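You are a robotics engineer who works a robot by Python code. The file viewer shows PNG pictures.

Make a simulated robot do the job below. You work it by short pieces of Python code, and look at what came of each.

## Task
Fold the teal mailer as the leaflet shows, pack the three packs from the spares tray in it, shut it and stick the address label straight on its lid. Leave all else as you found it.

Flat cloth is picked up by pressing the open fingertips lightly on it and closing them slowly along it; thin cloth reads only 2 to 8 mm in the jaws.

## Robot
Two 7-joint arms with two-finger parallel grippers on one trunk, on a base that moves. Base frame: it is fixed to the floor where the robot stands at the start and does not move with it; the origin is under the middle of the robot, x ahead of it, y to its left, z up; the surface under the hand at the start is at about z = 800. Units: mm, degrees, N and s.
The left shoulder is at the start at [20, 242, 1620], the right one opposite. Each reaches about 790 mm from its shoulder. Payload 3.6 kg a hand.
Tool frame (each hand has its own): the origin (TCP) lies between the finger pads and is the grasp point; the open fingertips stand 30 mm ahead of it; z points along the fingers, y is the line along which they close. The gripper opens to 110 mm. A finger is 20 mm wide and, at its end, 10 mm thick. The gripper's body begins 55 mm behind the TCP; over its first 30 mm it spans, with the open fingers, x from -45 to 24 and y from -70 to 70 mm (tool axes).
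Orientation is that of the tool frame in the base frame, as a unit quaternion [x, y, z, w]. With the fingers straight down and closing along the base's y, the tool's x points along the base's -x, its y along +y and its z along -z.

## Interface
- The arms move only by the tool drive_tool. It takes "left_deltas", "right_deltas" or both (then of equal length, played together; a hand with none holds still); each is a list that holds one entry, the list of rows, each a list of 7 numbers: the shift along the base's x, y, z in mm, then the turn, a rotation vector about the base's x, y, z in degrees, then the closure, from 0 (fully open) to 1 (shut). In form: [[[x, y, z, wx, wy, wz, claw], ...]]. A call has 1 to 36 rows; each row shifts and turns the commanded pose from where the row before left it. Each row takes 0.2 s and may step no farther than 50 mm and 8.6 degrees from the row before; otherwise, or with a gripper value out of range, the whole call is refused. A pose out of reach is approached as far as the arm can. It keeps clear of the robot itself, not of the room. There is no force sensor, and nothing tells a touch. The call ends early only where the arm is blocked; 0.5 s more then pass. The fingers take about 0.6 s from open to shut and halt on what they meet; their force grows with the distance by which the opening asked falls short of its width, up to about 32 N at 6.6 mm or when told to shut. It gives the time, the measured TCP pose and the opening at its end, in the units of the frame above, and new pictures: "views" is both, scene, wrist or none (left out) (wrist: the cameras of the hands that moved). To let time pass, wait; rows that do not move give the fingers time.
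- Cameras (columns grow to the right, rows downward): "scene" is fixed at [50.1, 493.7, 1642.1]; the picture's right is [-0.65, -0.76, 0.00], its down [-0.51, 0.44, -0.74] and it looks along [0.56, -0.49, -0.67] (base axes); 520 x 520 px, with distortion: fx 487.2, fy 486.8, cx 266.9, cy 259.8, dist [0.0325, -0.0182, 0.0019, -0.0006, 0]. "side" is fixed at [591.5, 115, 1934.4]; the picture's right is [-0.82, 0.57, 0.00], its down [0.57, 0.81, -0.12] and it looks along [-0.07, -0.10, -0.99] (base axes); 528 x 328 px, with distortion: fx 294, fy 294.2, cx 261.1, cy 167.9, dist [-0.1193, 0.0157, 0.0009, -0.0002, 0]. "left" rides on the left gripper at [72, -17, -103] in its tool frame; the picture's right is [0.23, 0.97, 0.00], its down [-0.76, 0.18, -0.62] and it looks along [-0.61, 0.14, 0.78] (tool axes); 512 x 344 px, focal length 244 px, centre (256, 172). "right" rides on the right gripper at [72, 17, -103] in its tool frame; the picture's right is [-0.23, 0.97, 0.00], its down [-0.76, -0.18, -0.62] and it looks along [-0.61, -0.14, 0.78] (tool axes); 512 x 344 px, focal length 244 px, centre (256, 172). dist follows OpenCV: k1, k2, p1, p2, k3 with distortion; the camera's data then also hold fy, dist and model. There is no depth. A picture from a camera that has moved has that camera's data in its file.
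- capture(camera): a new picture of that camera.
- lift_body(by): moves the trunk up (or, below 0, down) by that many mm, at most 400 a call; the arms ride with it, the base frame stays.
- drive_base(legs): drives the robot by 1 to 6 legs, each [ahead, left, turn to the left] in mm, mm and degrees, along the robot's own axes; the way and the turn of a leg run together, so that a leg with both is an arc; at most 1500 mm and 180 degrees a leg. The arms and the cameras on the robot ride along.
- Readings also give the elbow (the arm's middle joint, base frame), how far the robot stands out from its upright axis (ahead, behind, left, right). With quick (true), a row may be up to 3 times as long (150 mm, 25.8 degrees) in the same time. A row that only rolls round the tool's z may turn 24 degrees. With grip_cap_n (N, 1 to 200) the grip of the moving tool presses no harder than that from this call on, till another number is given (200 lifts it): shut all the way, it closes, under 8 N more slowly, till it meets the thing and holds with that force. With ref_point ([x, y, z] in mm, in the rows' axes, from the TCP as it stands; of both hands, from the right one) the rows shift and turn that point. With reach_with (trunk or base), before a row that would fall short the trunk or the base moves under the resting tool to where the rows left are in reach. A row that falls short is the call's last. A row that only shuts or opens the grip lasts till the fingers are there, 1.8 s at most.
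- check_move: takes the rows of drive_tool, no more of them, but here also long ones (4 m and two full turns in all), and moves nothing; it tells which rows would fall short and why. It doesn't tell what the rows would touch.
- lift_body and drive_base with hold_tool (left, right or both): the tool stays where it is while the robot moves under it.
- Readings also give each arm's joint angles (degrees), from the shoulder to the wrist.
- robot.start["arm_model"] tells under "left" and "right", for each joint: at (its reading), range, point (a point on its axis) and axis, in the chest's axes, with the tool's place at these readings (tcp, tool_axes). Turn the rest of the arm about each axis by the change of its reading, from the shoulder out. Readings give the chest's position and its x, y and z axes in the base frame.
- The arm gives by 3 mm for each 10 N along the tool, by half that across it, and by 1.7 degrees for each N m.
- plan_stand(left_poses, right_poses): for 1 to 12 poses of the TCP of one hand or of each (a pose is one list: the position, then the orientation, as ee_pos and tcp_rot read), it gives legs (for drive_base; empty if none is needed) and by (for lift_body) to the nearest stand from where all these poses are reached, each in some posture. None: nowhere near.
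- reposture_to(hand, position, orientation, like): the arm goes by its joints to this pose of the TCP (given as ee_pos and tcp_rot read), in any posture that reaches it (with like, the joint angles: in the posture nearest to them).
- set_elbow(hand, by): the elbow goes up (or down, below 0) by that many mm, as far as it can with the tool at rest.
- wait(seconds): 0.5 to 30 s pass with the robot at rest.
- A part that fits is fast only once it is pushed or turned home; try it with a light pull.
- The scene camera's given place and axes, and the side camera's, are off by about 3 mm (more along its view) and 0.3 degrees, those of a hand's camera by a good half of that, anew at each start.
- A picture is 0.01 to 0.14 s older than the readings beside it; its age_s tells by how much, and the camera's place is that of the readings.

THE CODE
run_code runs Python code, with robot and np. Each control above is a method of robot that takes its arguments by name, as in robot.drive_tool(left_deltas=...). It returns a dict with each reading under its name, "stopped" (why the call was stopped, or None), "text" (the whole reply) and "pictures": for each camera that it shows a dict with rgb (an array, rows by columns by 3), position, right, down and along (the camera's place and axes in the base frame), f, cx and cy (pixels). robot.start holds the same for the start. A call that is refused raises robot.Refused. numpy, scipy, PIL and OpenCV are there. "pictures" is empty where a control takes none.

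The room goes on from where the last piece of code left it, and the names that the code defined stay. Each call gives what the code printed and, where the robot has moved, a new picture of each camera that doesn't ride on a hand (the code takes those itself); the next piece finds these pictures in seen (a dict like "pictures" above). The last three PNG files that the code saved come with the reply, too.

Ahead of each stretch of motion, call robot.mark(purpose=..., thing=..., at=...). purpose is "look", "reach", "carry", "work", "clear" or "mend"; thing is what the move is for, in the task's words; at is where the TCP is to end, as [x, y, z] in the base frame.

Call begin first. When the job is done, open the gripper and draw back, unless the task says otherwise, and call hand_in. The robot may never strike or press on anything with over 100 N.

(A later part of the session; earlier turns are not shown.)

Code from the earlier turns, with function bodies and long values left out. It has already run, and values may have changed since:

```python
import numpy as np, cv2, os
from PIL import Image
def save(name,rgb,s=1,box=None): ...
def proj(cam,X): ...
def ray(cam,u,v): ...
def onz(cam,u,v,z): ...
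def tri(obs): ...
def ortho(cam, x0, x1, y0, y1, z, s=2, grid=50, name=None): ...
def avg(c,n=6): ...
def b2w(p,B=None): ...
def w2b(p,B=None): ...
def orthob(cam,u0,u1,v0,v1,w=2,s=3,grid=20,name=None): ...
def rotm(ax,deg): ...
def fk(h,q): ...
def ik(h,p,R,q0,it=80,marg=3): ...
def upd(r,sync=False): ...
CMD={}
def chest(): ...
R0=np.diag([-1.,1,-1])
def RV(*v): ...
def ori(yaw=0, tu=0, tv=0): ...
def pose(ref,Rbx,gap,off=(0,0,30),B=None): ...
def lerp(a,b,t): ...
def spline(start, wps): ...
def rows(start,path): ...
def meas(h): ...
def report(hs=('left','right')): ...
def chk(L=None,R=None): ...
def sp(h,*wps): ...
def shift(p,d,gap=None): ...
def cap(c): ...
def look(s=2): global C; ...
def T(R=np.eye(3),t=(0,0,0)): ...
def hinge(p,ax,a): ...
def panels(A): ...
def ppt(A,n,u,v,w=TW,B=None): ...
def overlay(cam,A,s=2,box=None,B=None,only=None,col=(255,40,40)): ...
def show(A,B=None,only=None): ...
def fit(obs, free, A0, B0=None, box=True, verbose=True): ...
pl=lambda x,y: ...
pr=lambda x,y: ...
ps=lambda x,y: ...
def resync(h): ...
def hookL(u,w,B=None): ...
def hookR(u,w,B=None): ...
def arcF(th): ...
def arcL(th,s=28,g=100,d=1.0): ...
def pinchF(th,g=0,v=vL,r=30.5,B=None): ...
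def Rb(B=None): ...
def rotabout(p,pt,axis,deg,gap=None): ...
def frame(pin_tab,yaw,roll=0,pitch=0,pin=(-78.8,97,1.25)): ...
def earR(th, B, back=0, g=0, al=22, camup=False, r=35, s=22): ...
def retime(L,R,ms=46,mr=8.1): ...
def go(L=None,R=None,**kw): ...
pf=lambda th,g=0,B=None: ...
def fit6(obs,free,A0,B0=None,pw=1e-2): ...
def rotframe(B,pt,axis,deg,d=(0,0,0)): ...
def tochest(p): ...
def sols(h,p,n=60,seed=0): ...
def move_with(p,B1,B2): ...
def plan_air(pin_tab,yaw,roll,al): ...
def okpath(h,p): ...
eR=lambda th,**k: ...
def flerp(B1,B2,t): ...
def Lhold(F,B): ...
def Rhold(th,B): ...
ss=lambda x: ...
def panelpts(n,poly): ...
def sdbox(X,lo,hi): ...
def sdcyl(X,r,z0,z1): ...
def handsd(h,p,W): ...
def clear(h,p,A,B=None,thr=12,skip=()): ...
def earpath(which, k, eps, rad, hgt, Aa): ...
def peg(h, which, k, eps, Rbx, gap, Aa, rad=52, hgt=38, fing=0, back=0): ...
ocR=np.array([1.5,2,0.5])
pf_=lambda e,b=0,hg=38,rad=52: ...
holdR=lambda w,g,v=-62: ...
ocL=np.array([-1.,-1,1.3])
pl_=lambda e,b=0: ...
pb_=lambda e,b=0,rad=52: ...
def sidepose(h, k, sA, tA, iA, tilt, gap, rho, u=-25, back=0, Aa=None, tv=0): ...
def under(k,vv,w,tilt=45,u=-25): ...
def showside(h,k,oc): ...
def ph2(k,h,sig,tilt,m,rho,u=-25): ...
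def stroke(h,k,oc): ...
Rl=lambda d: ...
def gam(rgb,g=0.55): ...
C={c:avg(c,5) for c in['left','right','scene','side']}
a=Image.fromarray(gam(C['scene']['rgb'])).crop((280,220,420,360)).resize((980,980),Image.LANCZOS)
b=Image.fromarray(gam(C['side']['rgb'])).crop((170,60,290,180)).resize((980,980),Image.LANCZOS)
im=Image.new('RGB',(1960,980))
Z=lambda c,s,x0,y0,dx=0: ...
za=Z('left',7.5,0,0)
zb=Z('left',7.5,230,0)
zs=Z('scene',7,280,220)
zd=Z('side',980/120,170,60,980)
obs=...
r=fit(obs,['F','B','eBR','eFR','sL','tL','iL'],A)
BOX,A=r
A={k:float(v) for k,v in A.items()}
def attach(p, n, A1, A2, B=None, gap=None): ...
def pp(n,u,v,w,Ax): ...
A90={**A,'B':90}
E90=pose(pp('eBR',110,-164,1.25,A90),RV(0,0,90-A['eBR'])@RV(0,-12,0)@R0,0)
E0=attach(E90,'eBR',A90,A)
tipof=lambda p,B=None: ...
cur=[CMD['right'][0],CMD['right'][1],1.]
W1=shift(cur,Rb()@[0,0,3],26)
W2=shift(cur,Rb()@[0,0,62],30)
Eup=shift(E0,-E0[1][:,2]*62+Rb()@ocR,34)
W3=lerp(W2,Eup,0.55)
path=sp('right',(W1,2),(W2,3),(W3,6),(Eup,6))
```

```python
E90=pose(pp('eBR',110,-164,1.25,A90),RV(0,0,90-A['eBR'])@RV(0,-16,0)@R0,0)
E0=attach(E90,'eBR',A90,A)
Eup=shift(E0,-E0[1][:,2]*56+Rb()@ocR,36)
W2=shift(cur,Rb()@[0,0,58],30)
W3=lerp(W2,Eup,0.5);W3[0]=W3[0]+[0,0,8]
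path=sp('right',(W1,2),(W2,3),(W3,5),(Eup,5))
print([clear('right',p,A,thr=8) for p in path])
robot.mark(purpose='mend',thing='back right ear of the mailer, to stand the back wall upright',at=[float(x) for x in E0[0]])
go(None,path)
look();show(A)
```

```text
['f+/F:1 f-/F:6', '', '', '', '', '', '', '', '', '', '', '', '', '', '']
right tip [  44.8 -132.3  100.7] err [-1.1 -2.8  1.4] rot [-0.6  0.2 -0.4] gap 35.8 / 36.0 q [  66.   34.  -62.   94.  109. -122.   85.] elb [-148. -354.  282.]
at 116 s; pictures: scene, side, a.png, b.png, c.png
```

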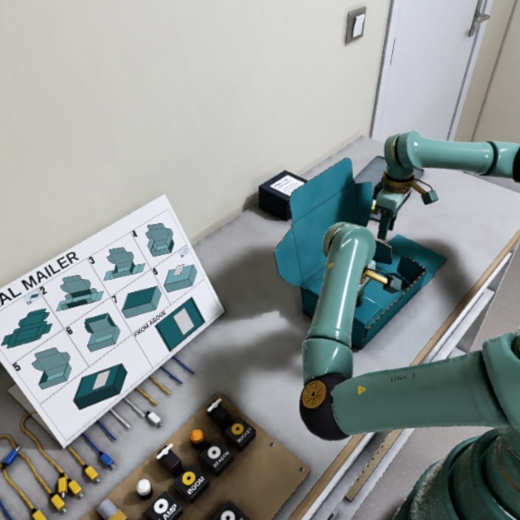

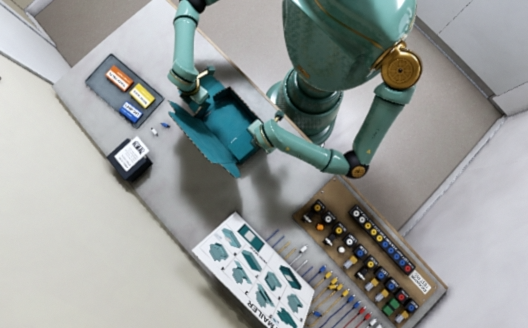

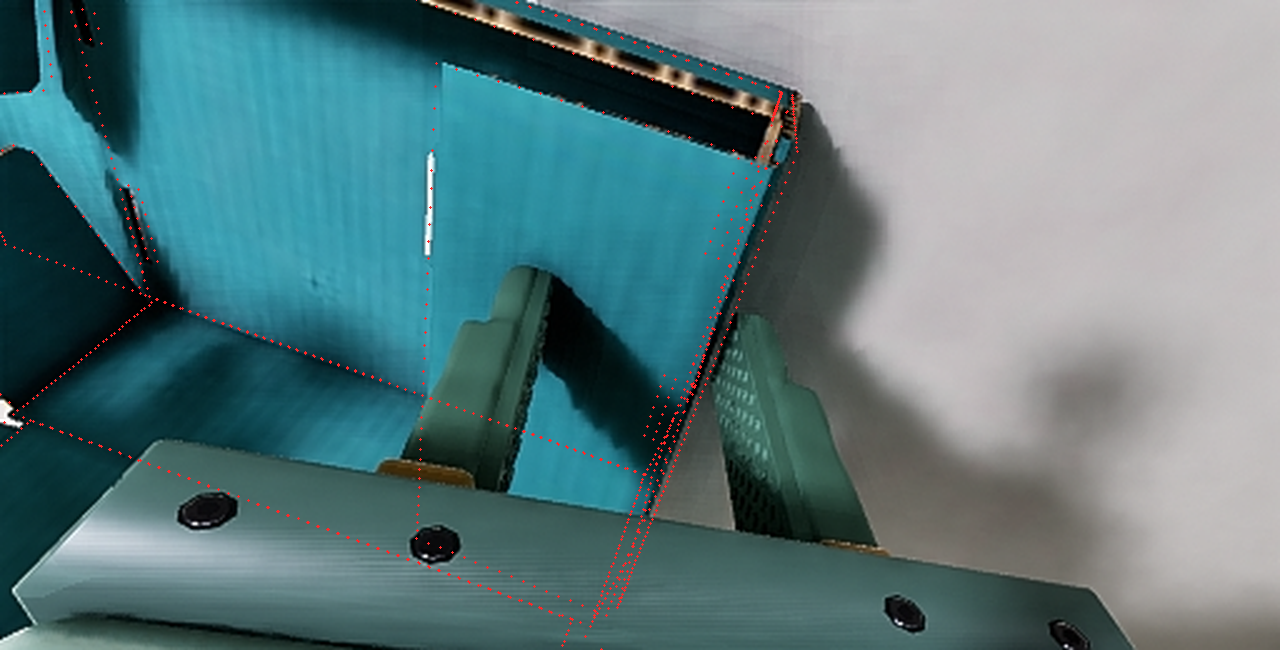

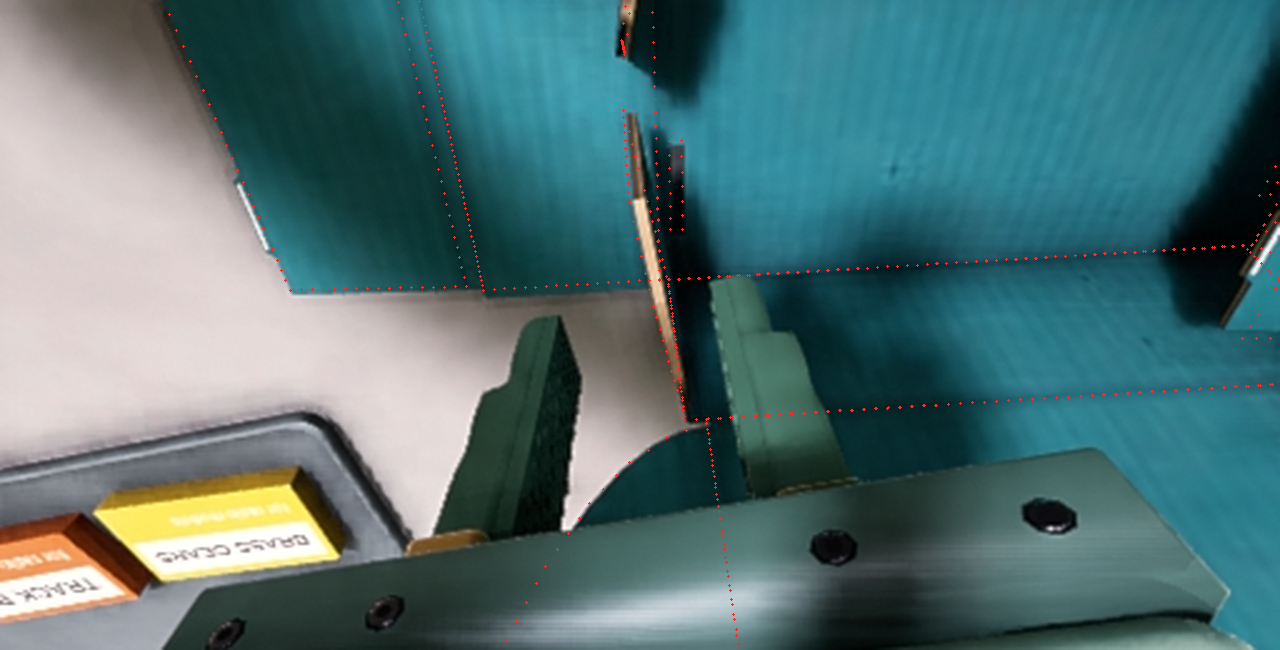

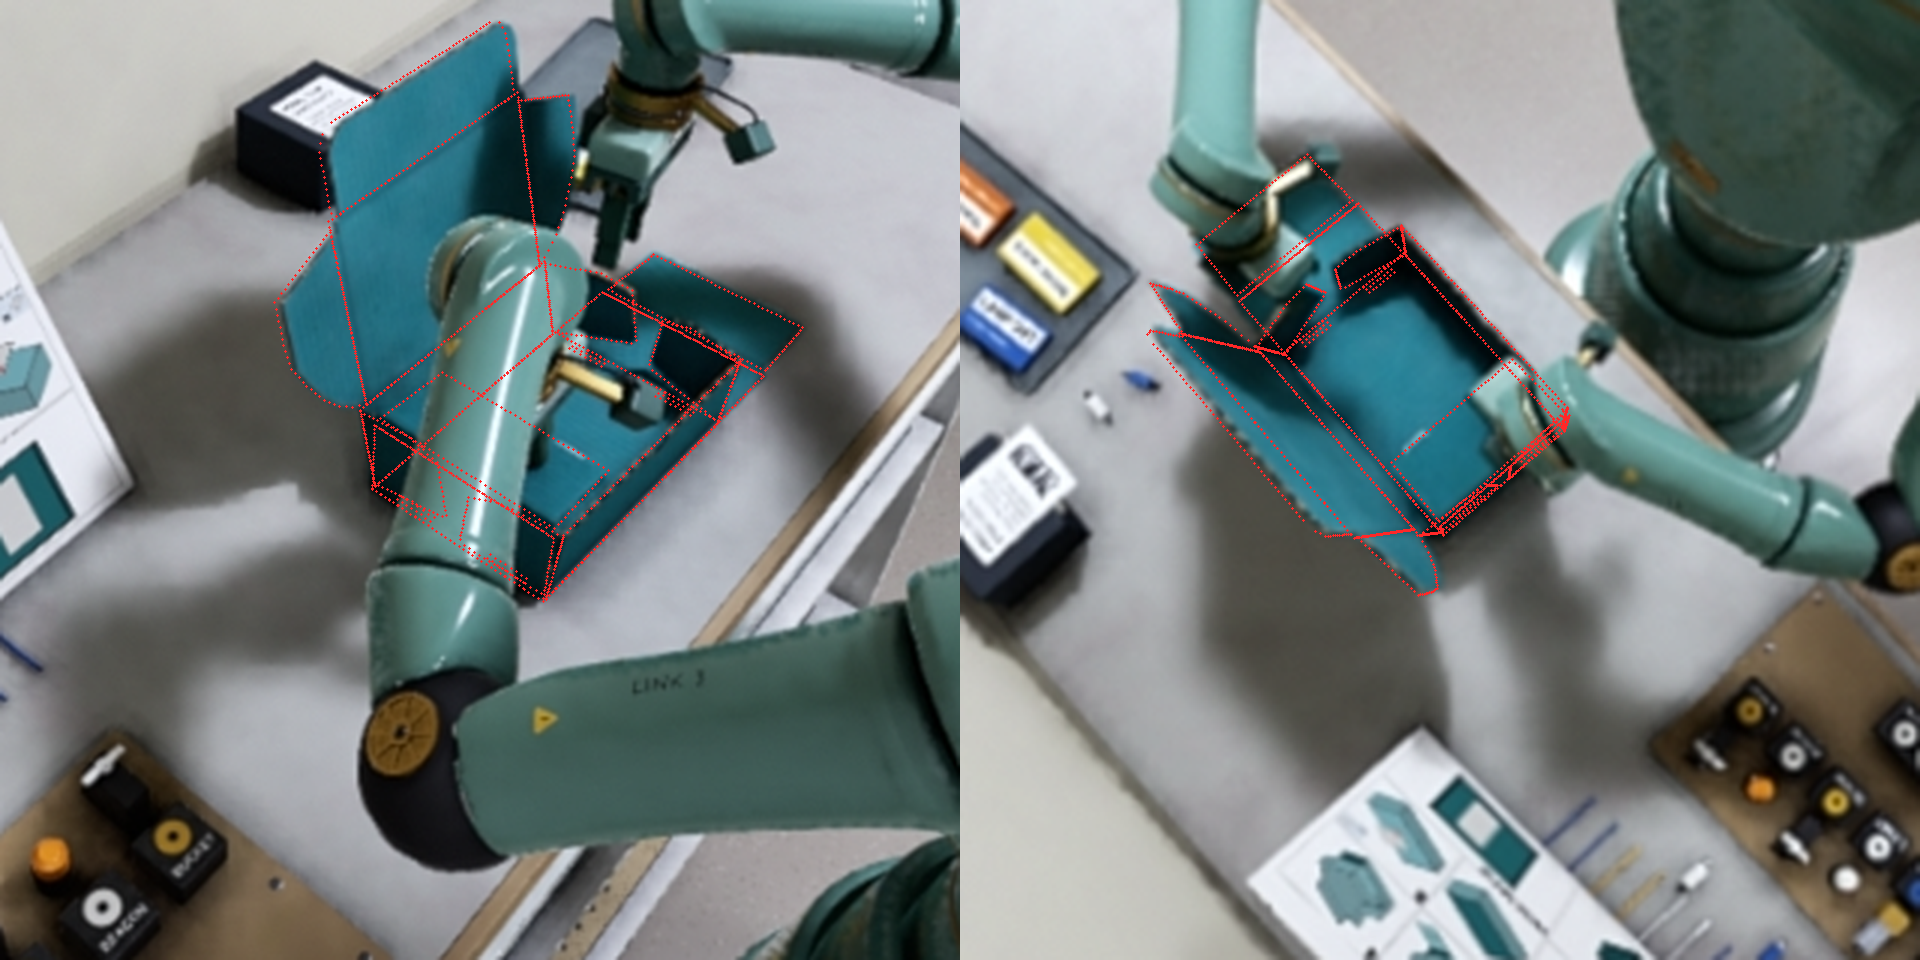

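```python
oc=Rb()@np.array([1.,4.5,-0.5])
a=shift(E0,oc,30);b=shift(E0,oc,0)
rot=[shift(attach(E0,'eBR',A,{**A,'B':bb}),oc,0) for bb in [76.5,80,84,87.5,90,91]]
go(None,sp('right',(a,4))+[b])
go(None,rot)
A['B']=90.5;A['F']=83
look();show(A)
```

```text
right tip [  44.  -128.4   44.7] err [-1.3 -4.5  2.4] rot [-0.6 -0.  -0.6] gap 2.4 / 0.0 q [  59.   31.  -60.   90.   98. -116.   78.] elb [-163. -341.  246.]
right tip [  34.2 -125.2   32.3] err [-0.4 -1.2  1.2] rot [-0.4  0.7 -1. ] gap 2.2 / 0.0 q [  50.   37.  -60.  106.   75. -105.   80.] elb [-202. -368.  222.]
at 119 s; pictures: scene, side, a.png, b.png, c.png
```

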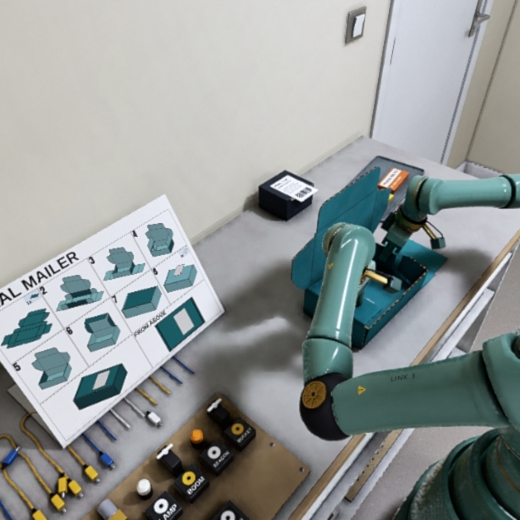

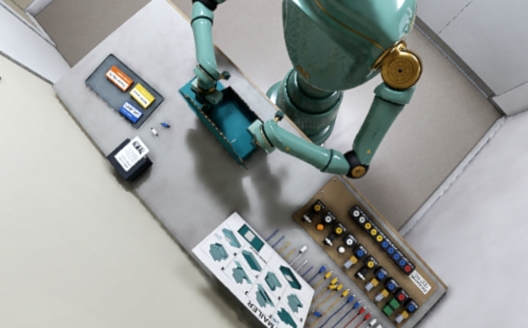

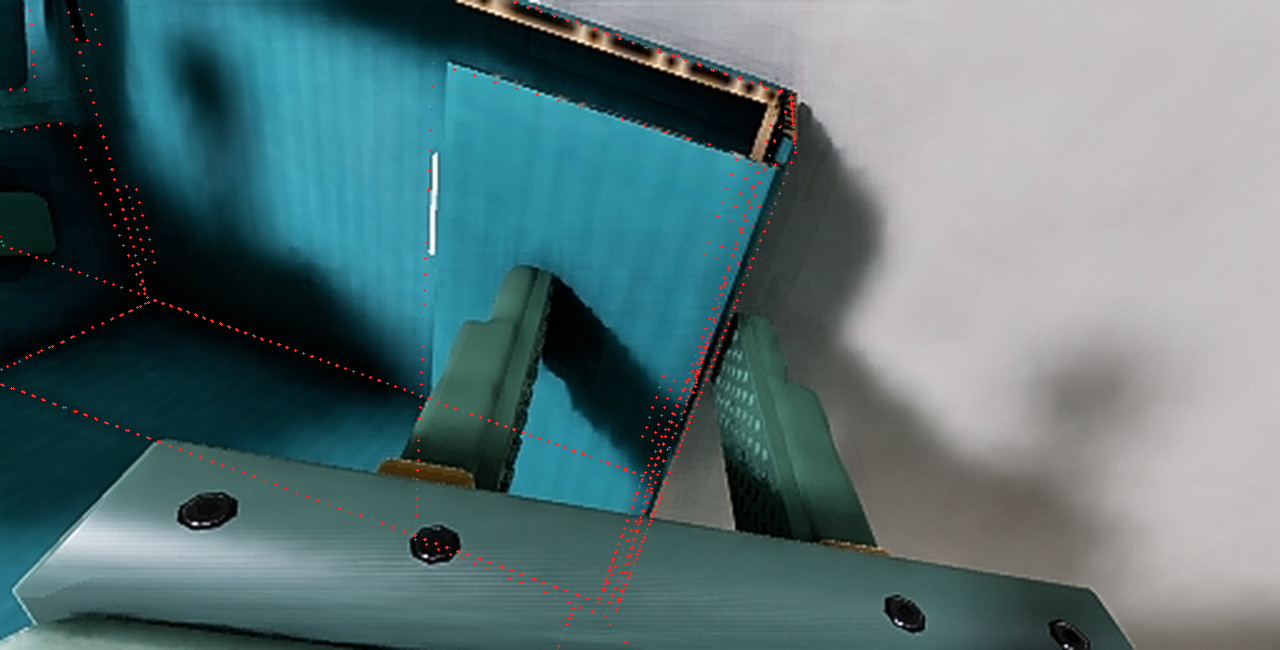

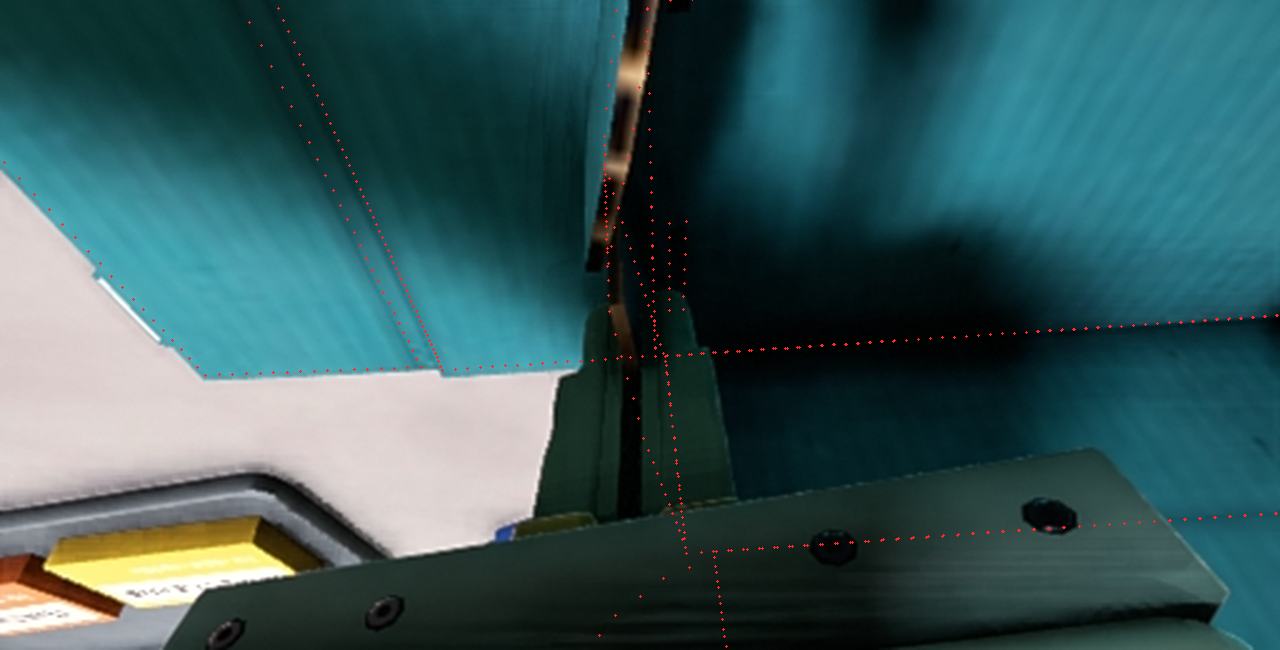

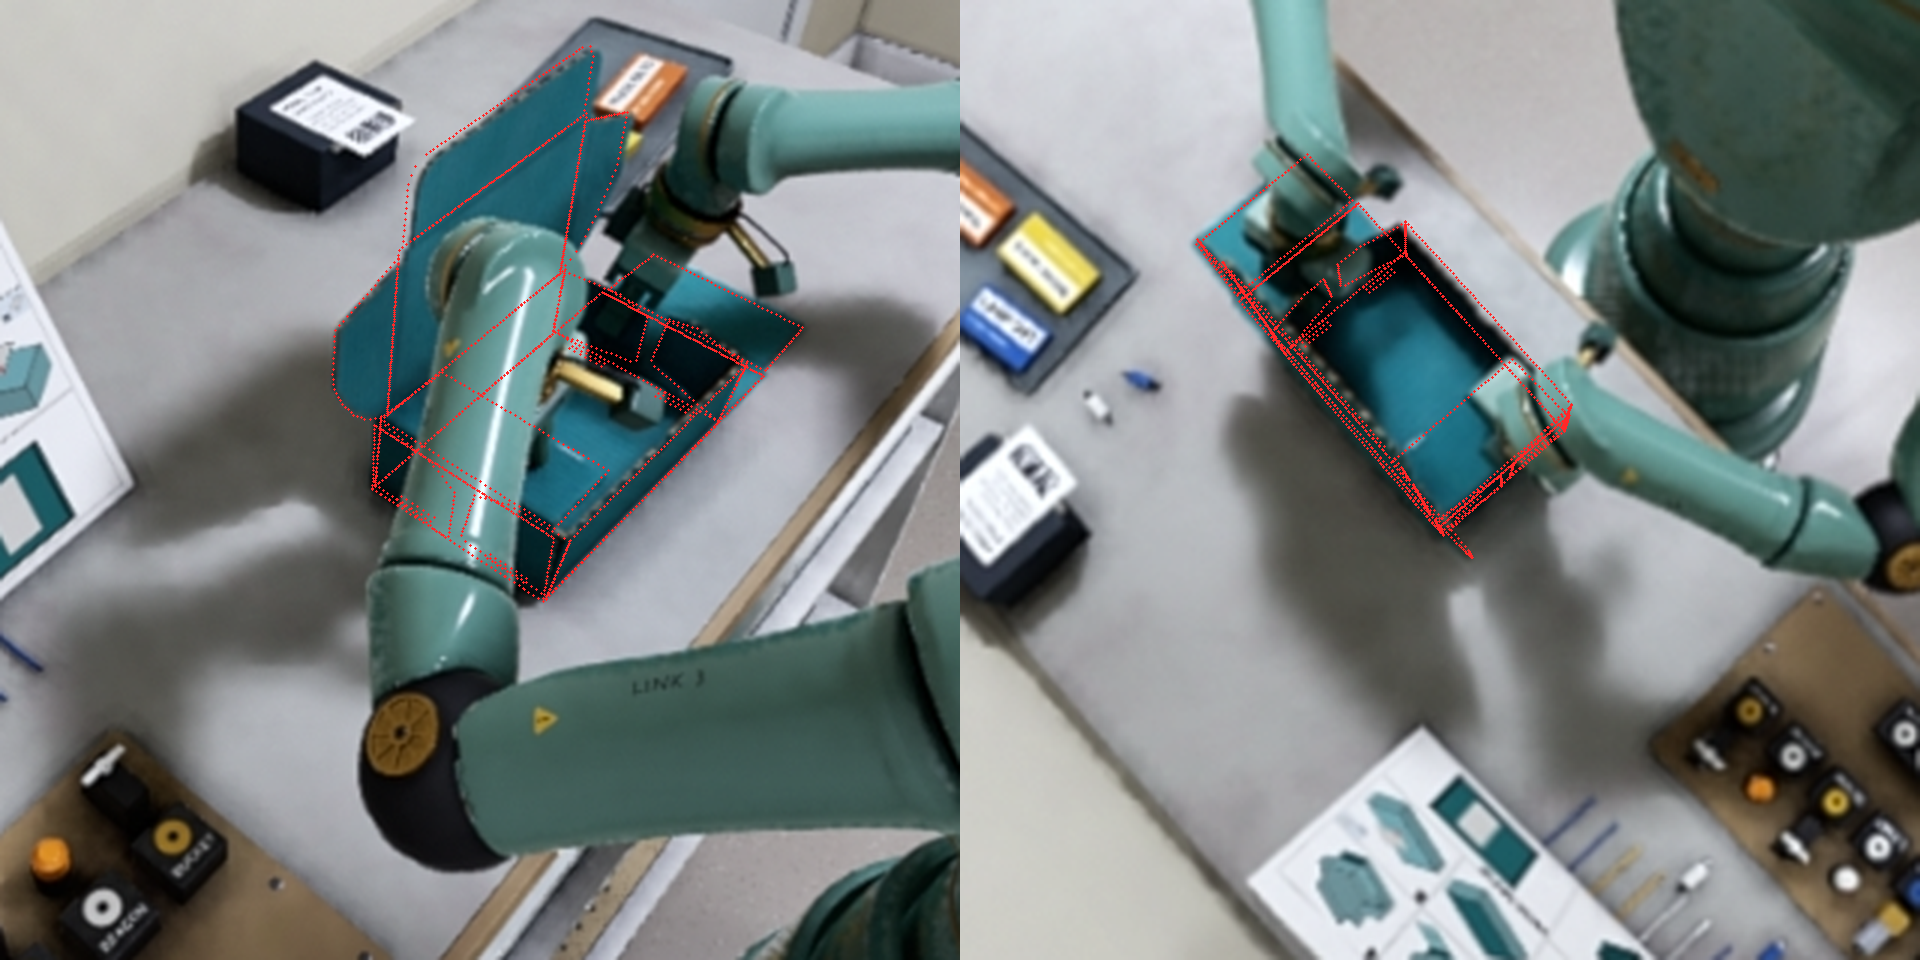

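```python
PH2=[(96,14,2.5,38),(110,12,1,39),(125,10,0.5,41),(140,8,0,44),(152,5,0,48),(162,2,0,53),(170,0,0,57)]
Sc=[shift(ph2(1,'left',*x,u=-29)[0],Rb()@ocL) for x in PH2]
print(tipof(CMD['left']),110*(1-CMD['left'][2]))
for p in Sc: print(tipof(p),round(110*(1-p[2]),1),clear('left',p,A,thr=12,skip=('iL','tL','sL','eFL','eBL')))
robot.mark(purpose='work',thing='left inner panel of the mailer',at=[float(x) for x in Sc[-1][0]])
go([lerp(CMD['left'],Sc[0],0.6),Sc[0],lerp(Sc[0],Sc[1],.5),Sc[1],lerp(Sc[1],Sc[2],.5)])
A.update(sL=90,tL=58,iL=59)
look();show(A)
```

```text
[-29.2 109.5  75.8] 31.826662315604644
[-29.9 103.9  71.6] 44.3 
[-29.9 103.1  63.3] 42.6 
[-29.9 103.5  53.6] 40.3 
[-29.9 105.2  43.4] 35.8 
[-29.9 107.5  34.7] 30.8 
[-29.9 110.3  26.5] 25.2 
[-29.9 113.4  20.2] 19.0 
left tip [-31.3 103.6  54.2] err [-1.5 -0.4 -4.1] rot [ 1.3 -0.3 -0. ] gap 40.1 / 41.5 q [  55.   24.  -62.  103.   97. -117.  104.] elb [-178.  384.  216.]
at 121 s; pictures: scene, side, a.png, b.png, c.png
```

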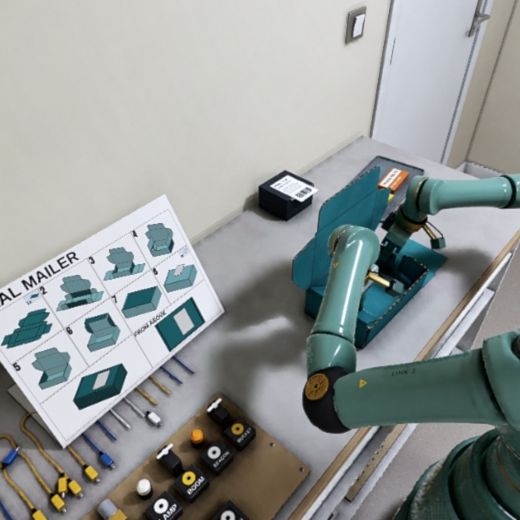

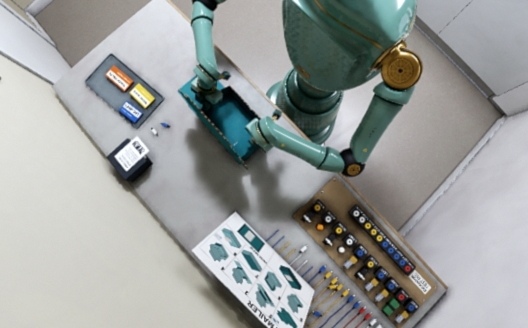

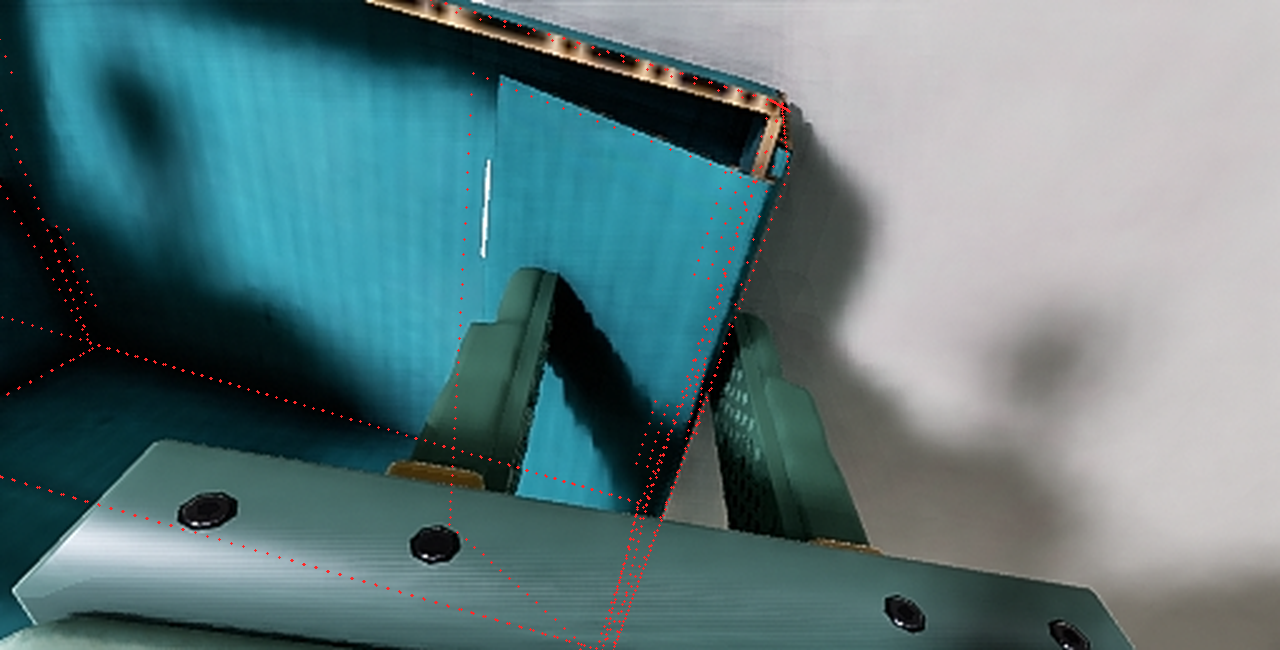

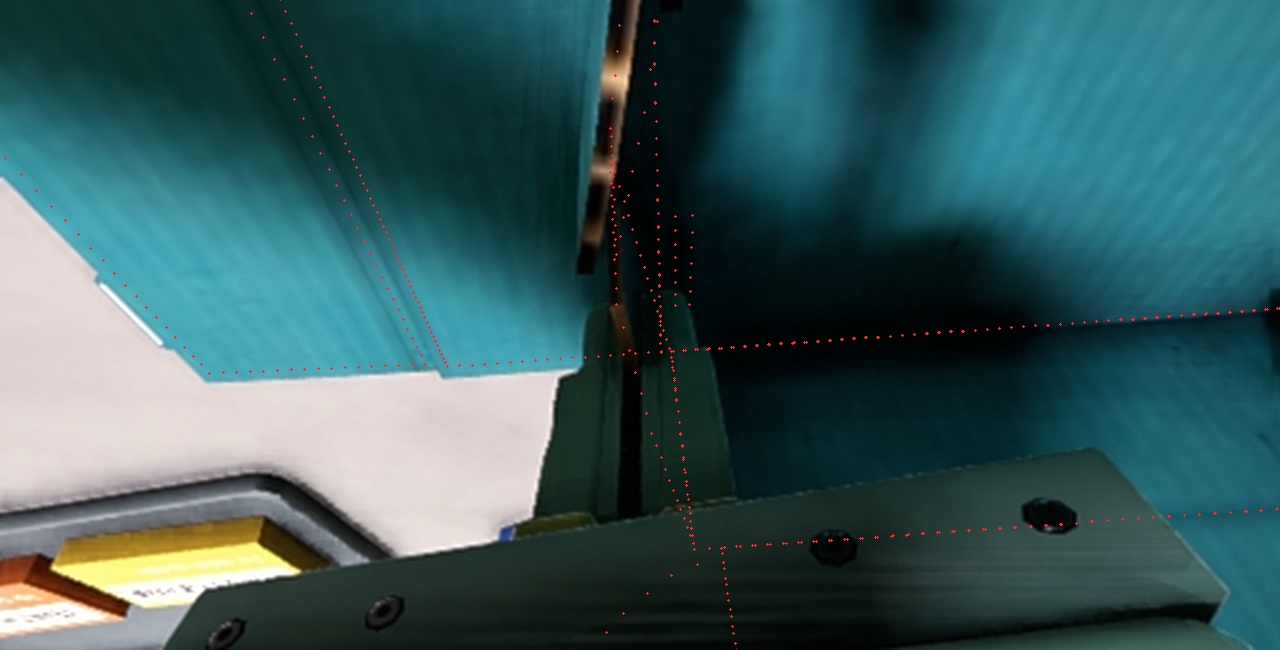

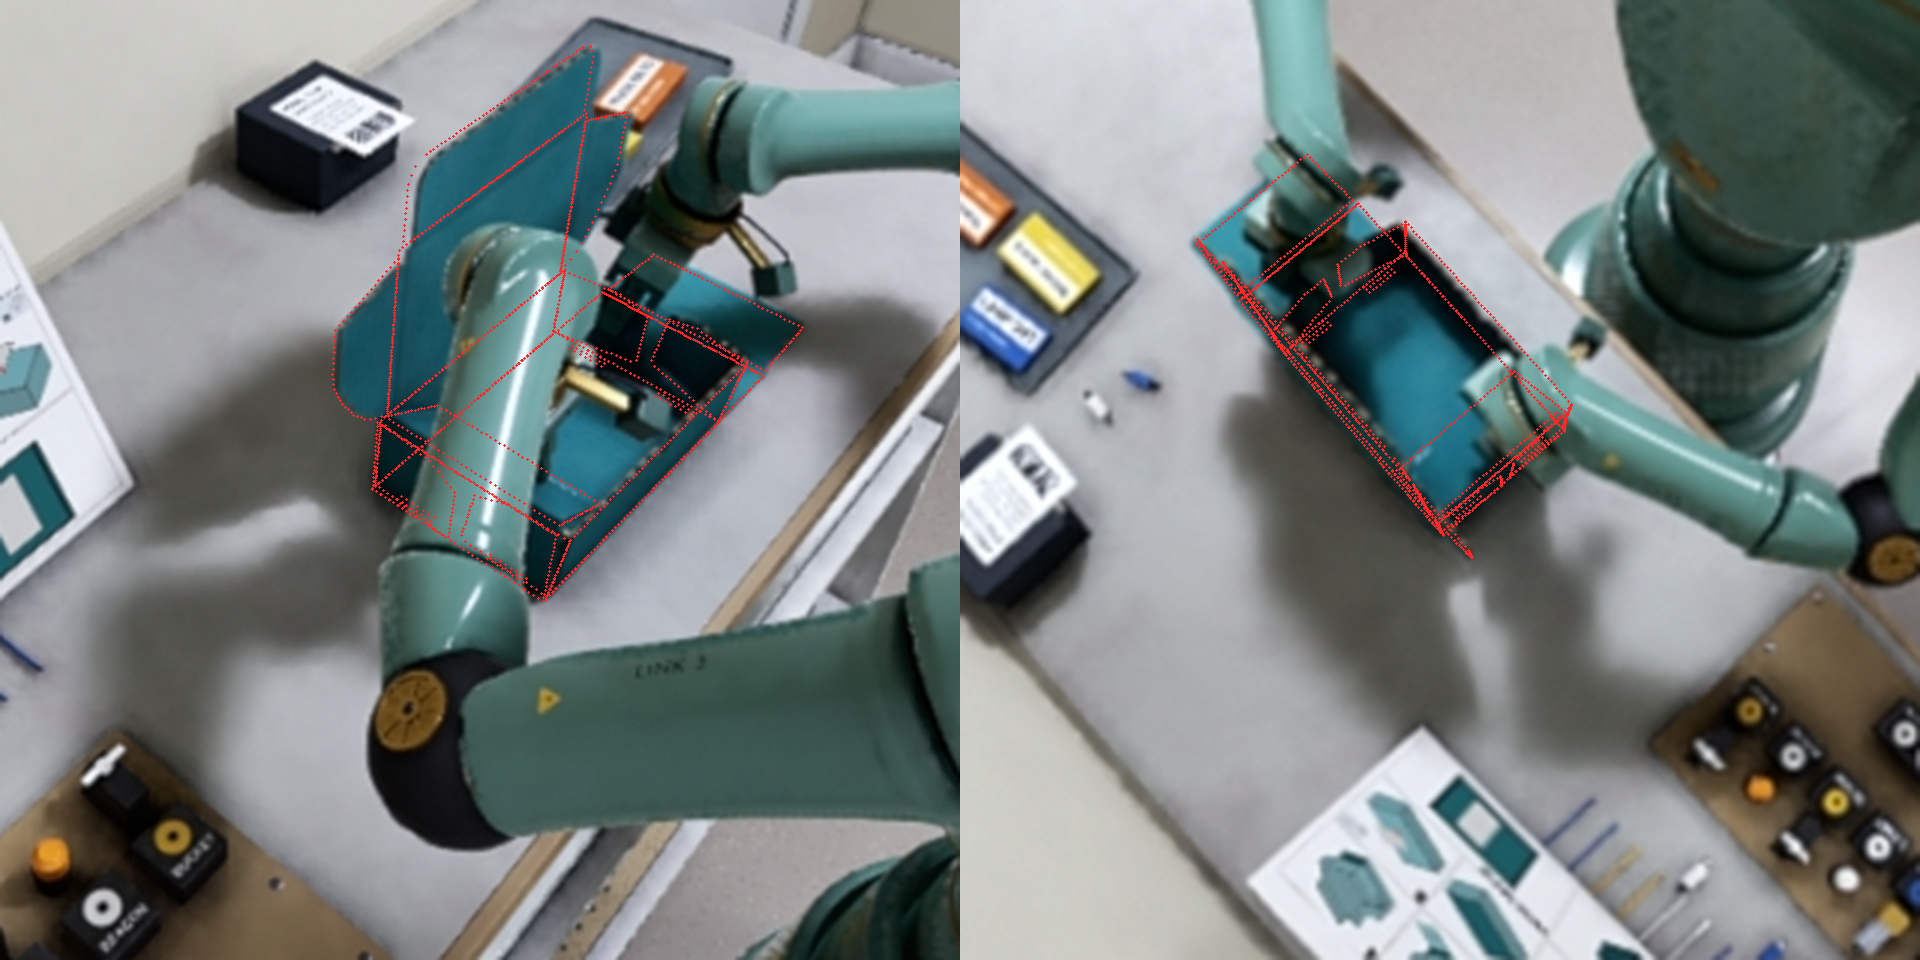

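```python
c=CMD['left'];CMD['left']=[c[0]+Rb()@[-2,-1.2,-3.2],Rb()@RV(1,0,0)@Rb().T@c[1],c[2]]
go([lerp(CMD['left'],Sc[3],.45),Sc[3],Sc[4],Sc[5]])
A.update(sL=90,tL=75,iL=87)
look();show(A)
```

```text
left tip [-29.3 109.5  28.7] err [ 0.3 -0.8  2.2] rot [ 0.  -0.6 -0.1] gap 26.2 / 25.2 q [  56.   21.  -67.   98.   94. -121.  106.] elb [-174.  368.  216.]
at 122 s; pictures: scene, side, a.png, b.png, c.png
```

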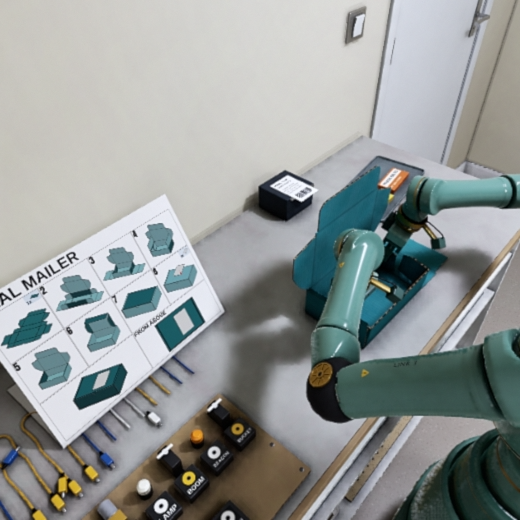

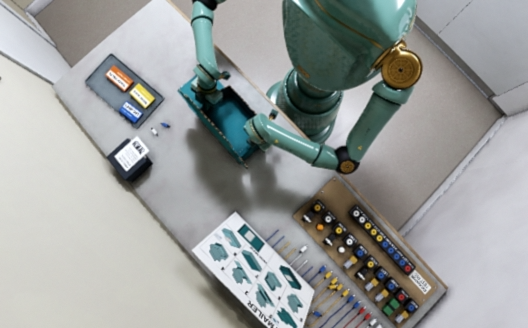

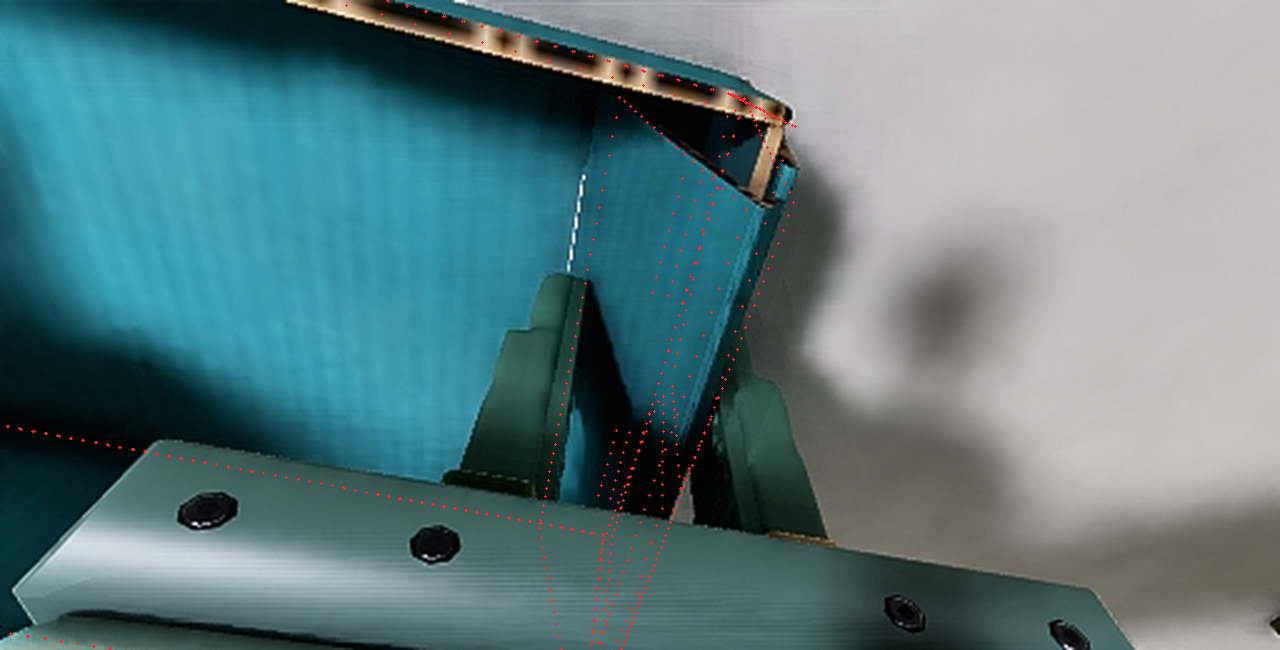

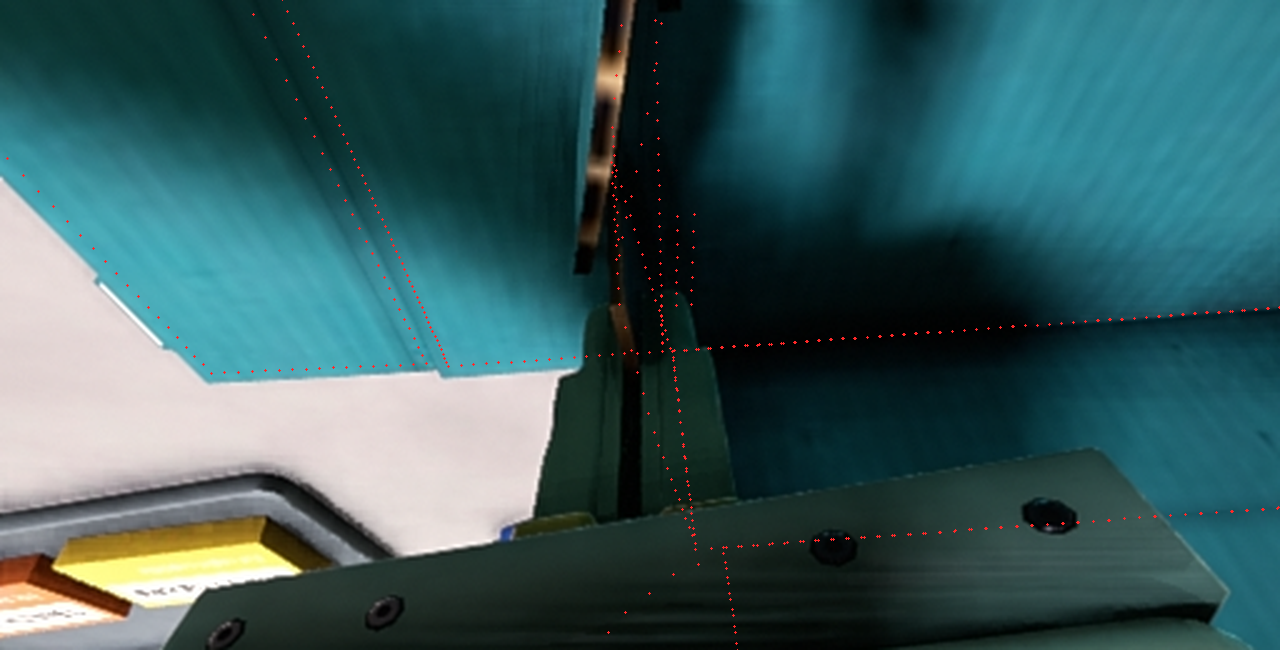

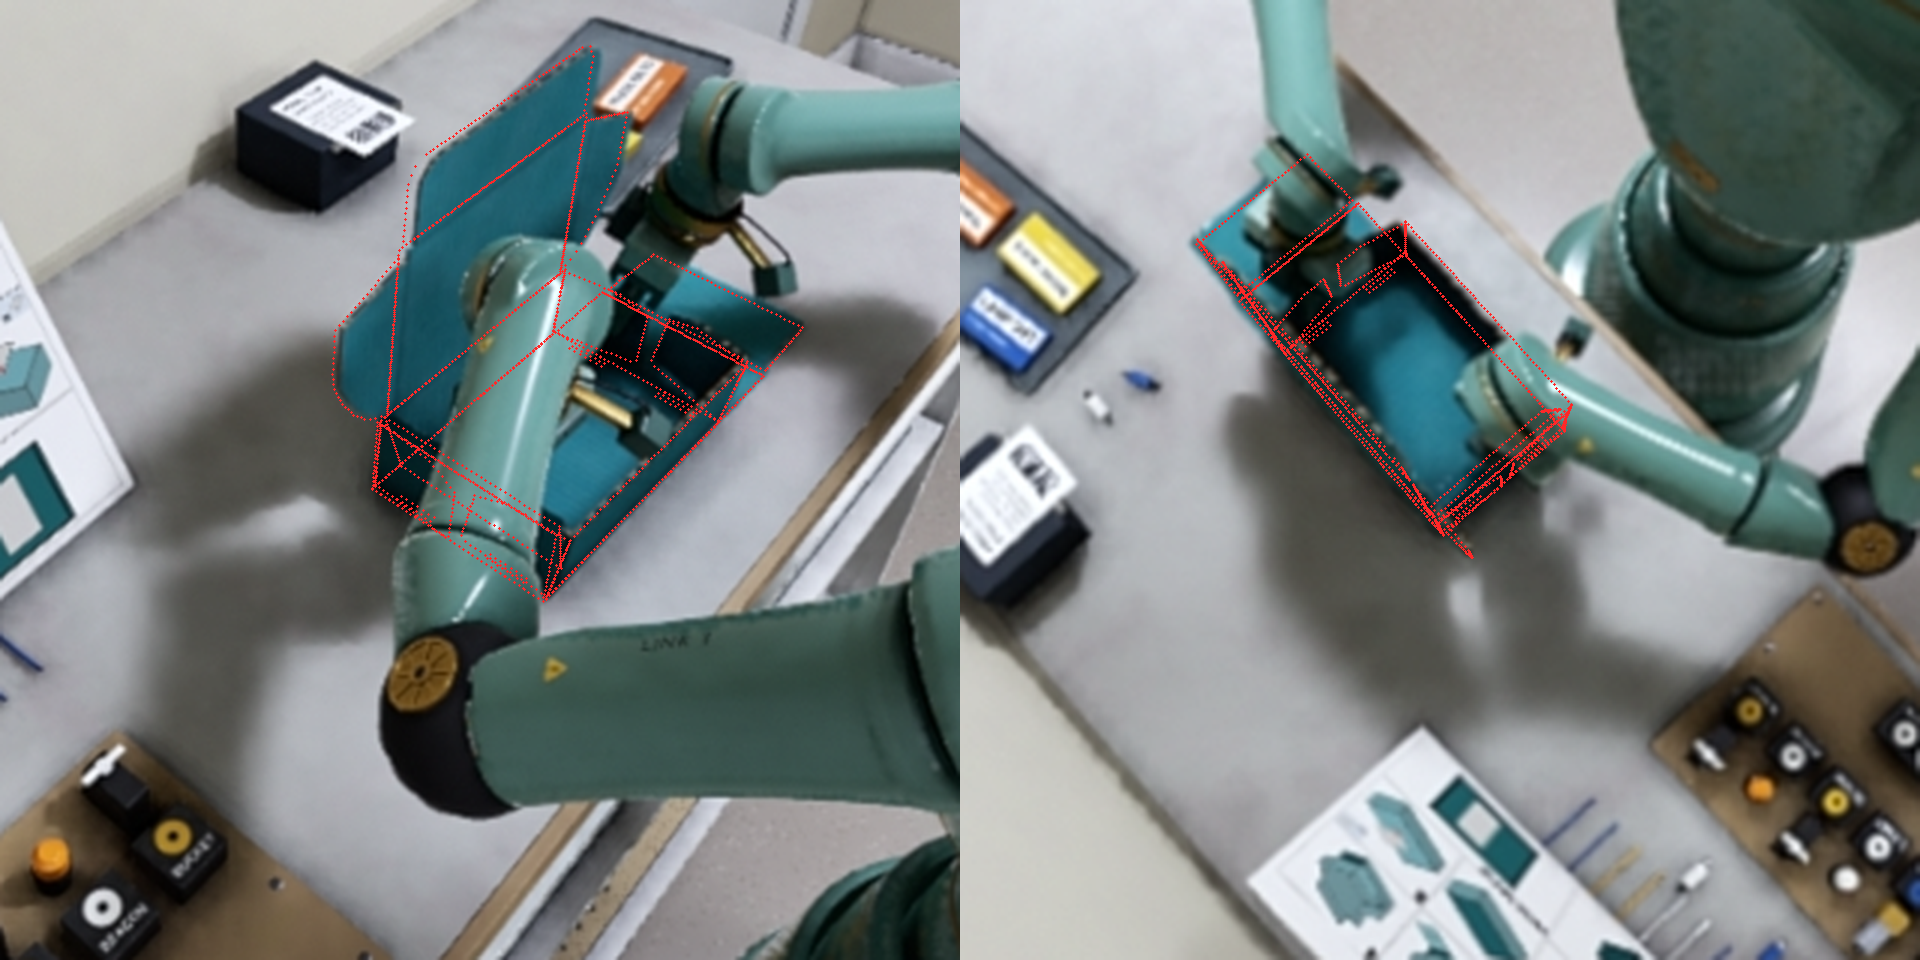

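```python
q1=shift(pose([-29,116.3,15.5],ori(0),13),Rb()@ocL);q2=shift(pose([-29,118.6,12],ori(0),0),Rb()@ocL)
go([Sc[6],q1,q2,q2])
A.update(sL=90,tL=90,iL=90,F=86)
look();show(A)
save('b.png',gam(C['left']['rgb']),7,(190,0,370,180))
```

```text
left tip [-29.2 117.8  20.7] err [0.5 0.3 7.4] rot [-0.  -0.2  0.4] gap 8.4 / 0.0 q [  55.   20.  -67.   97.   94. -122.  106.] elb [-175.  368.  214.]
at 123 s; pictures: scene, side, a.png, c.png, b.png
```

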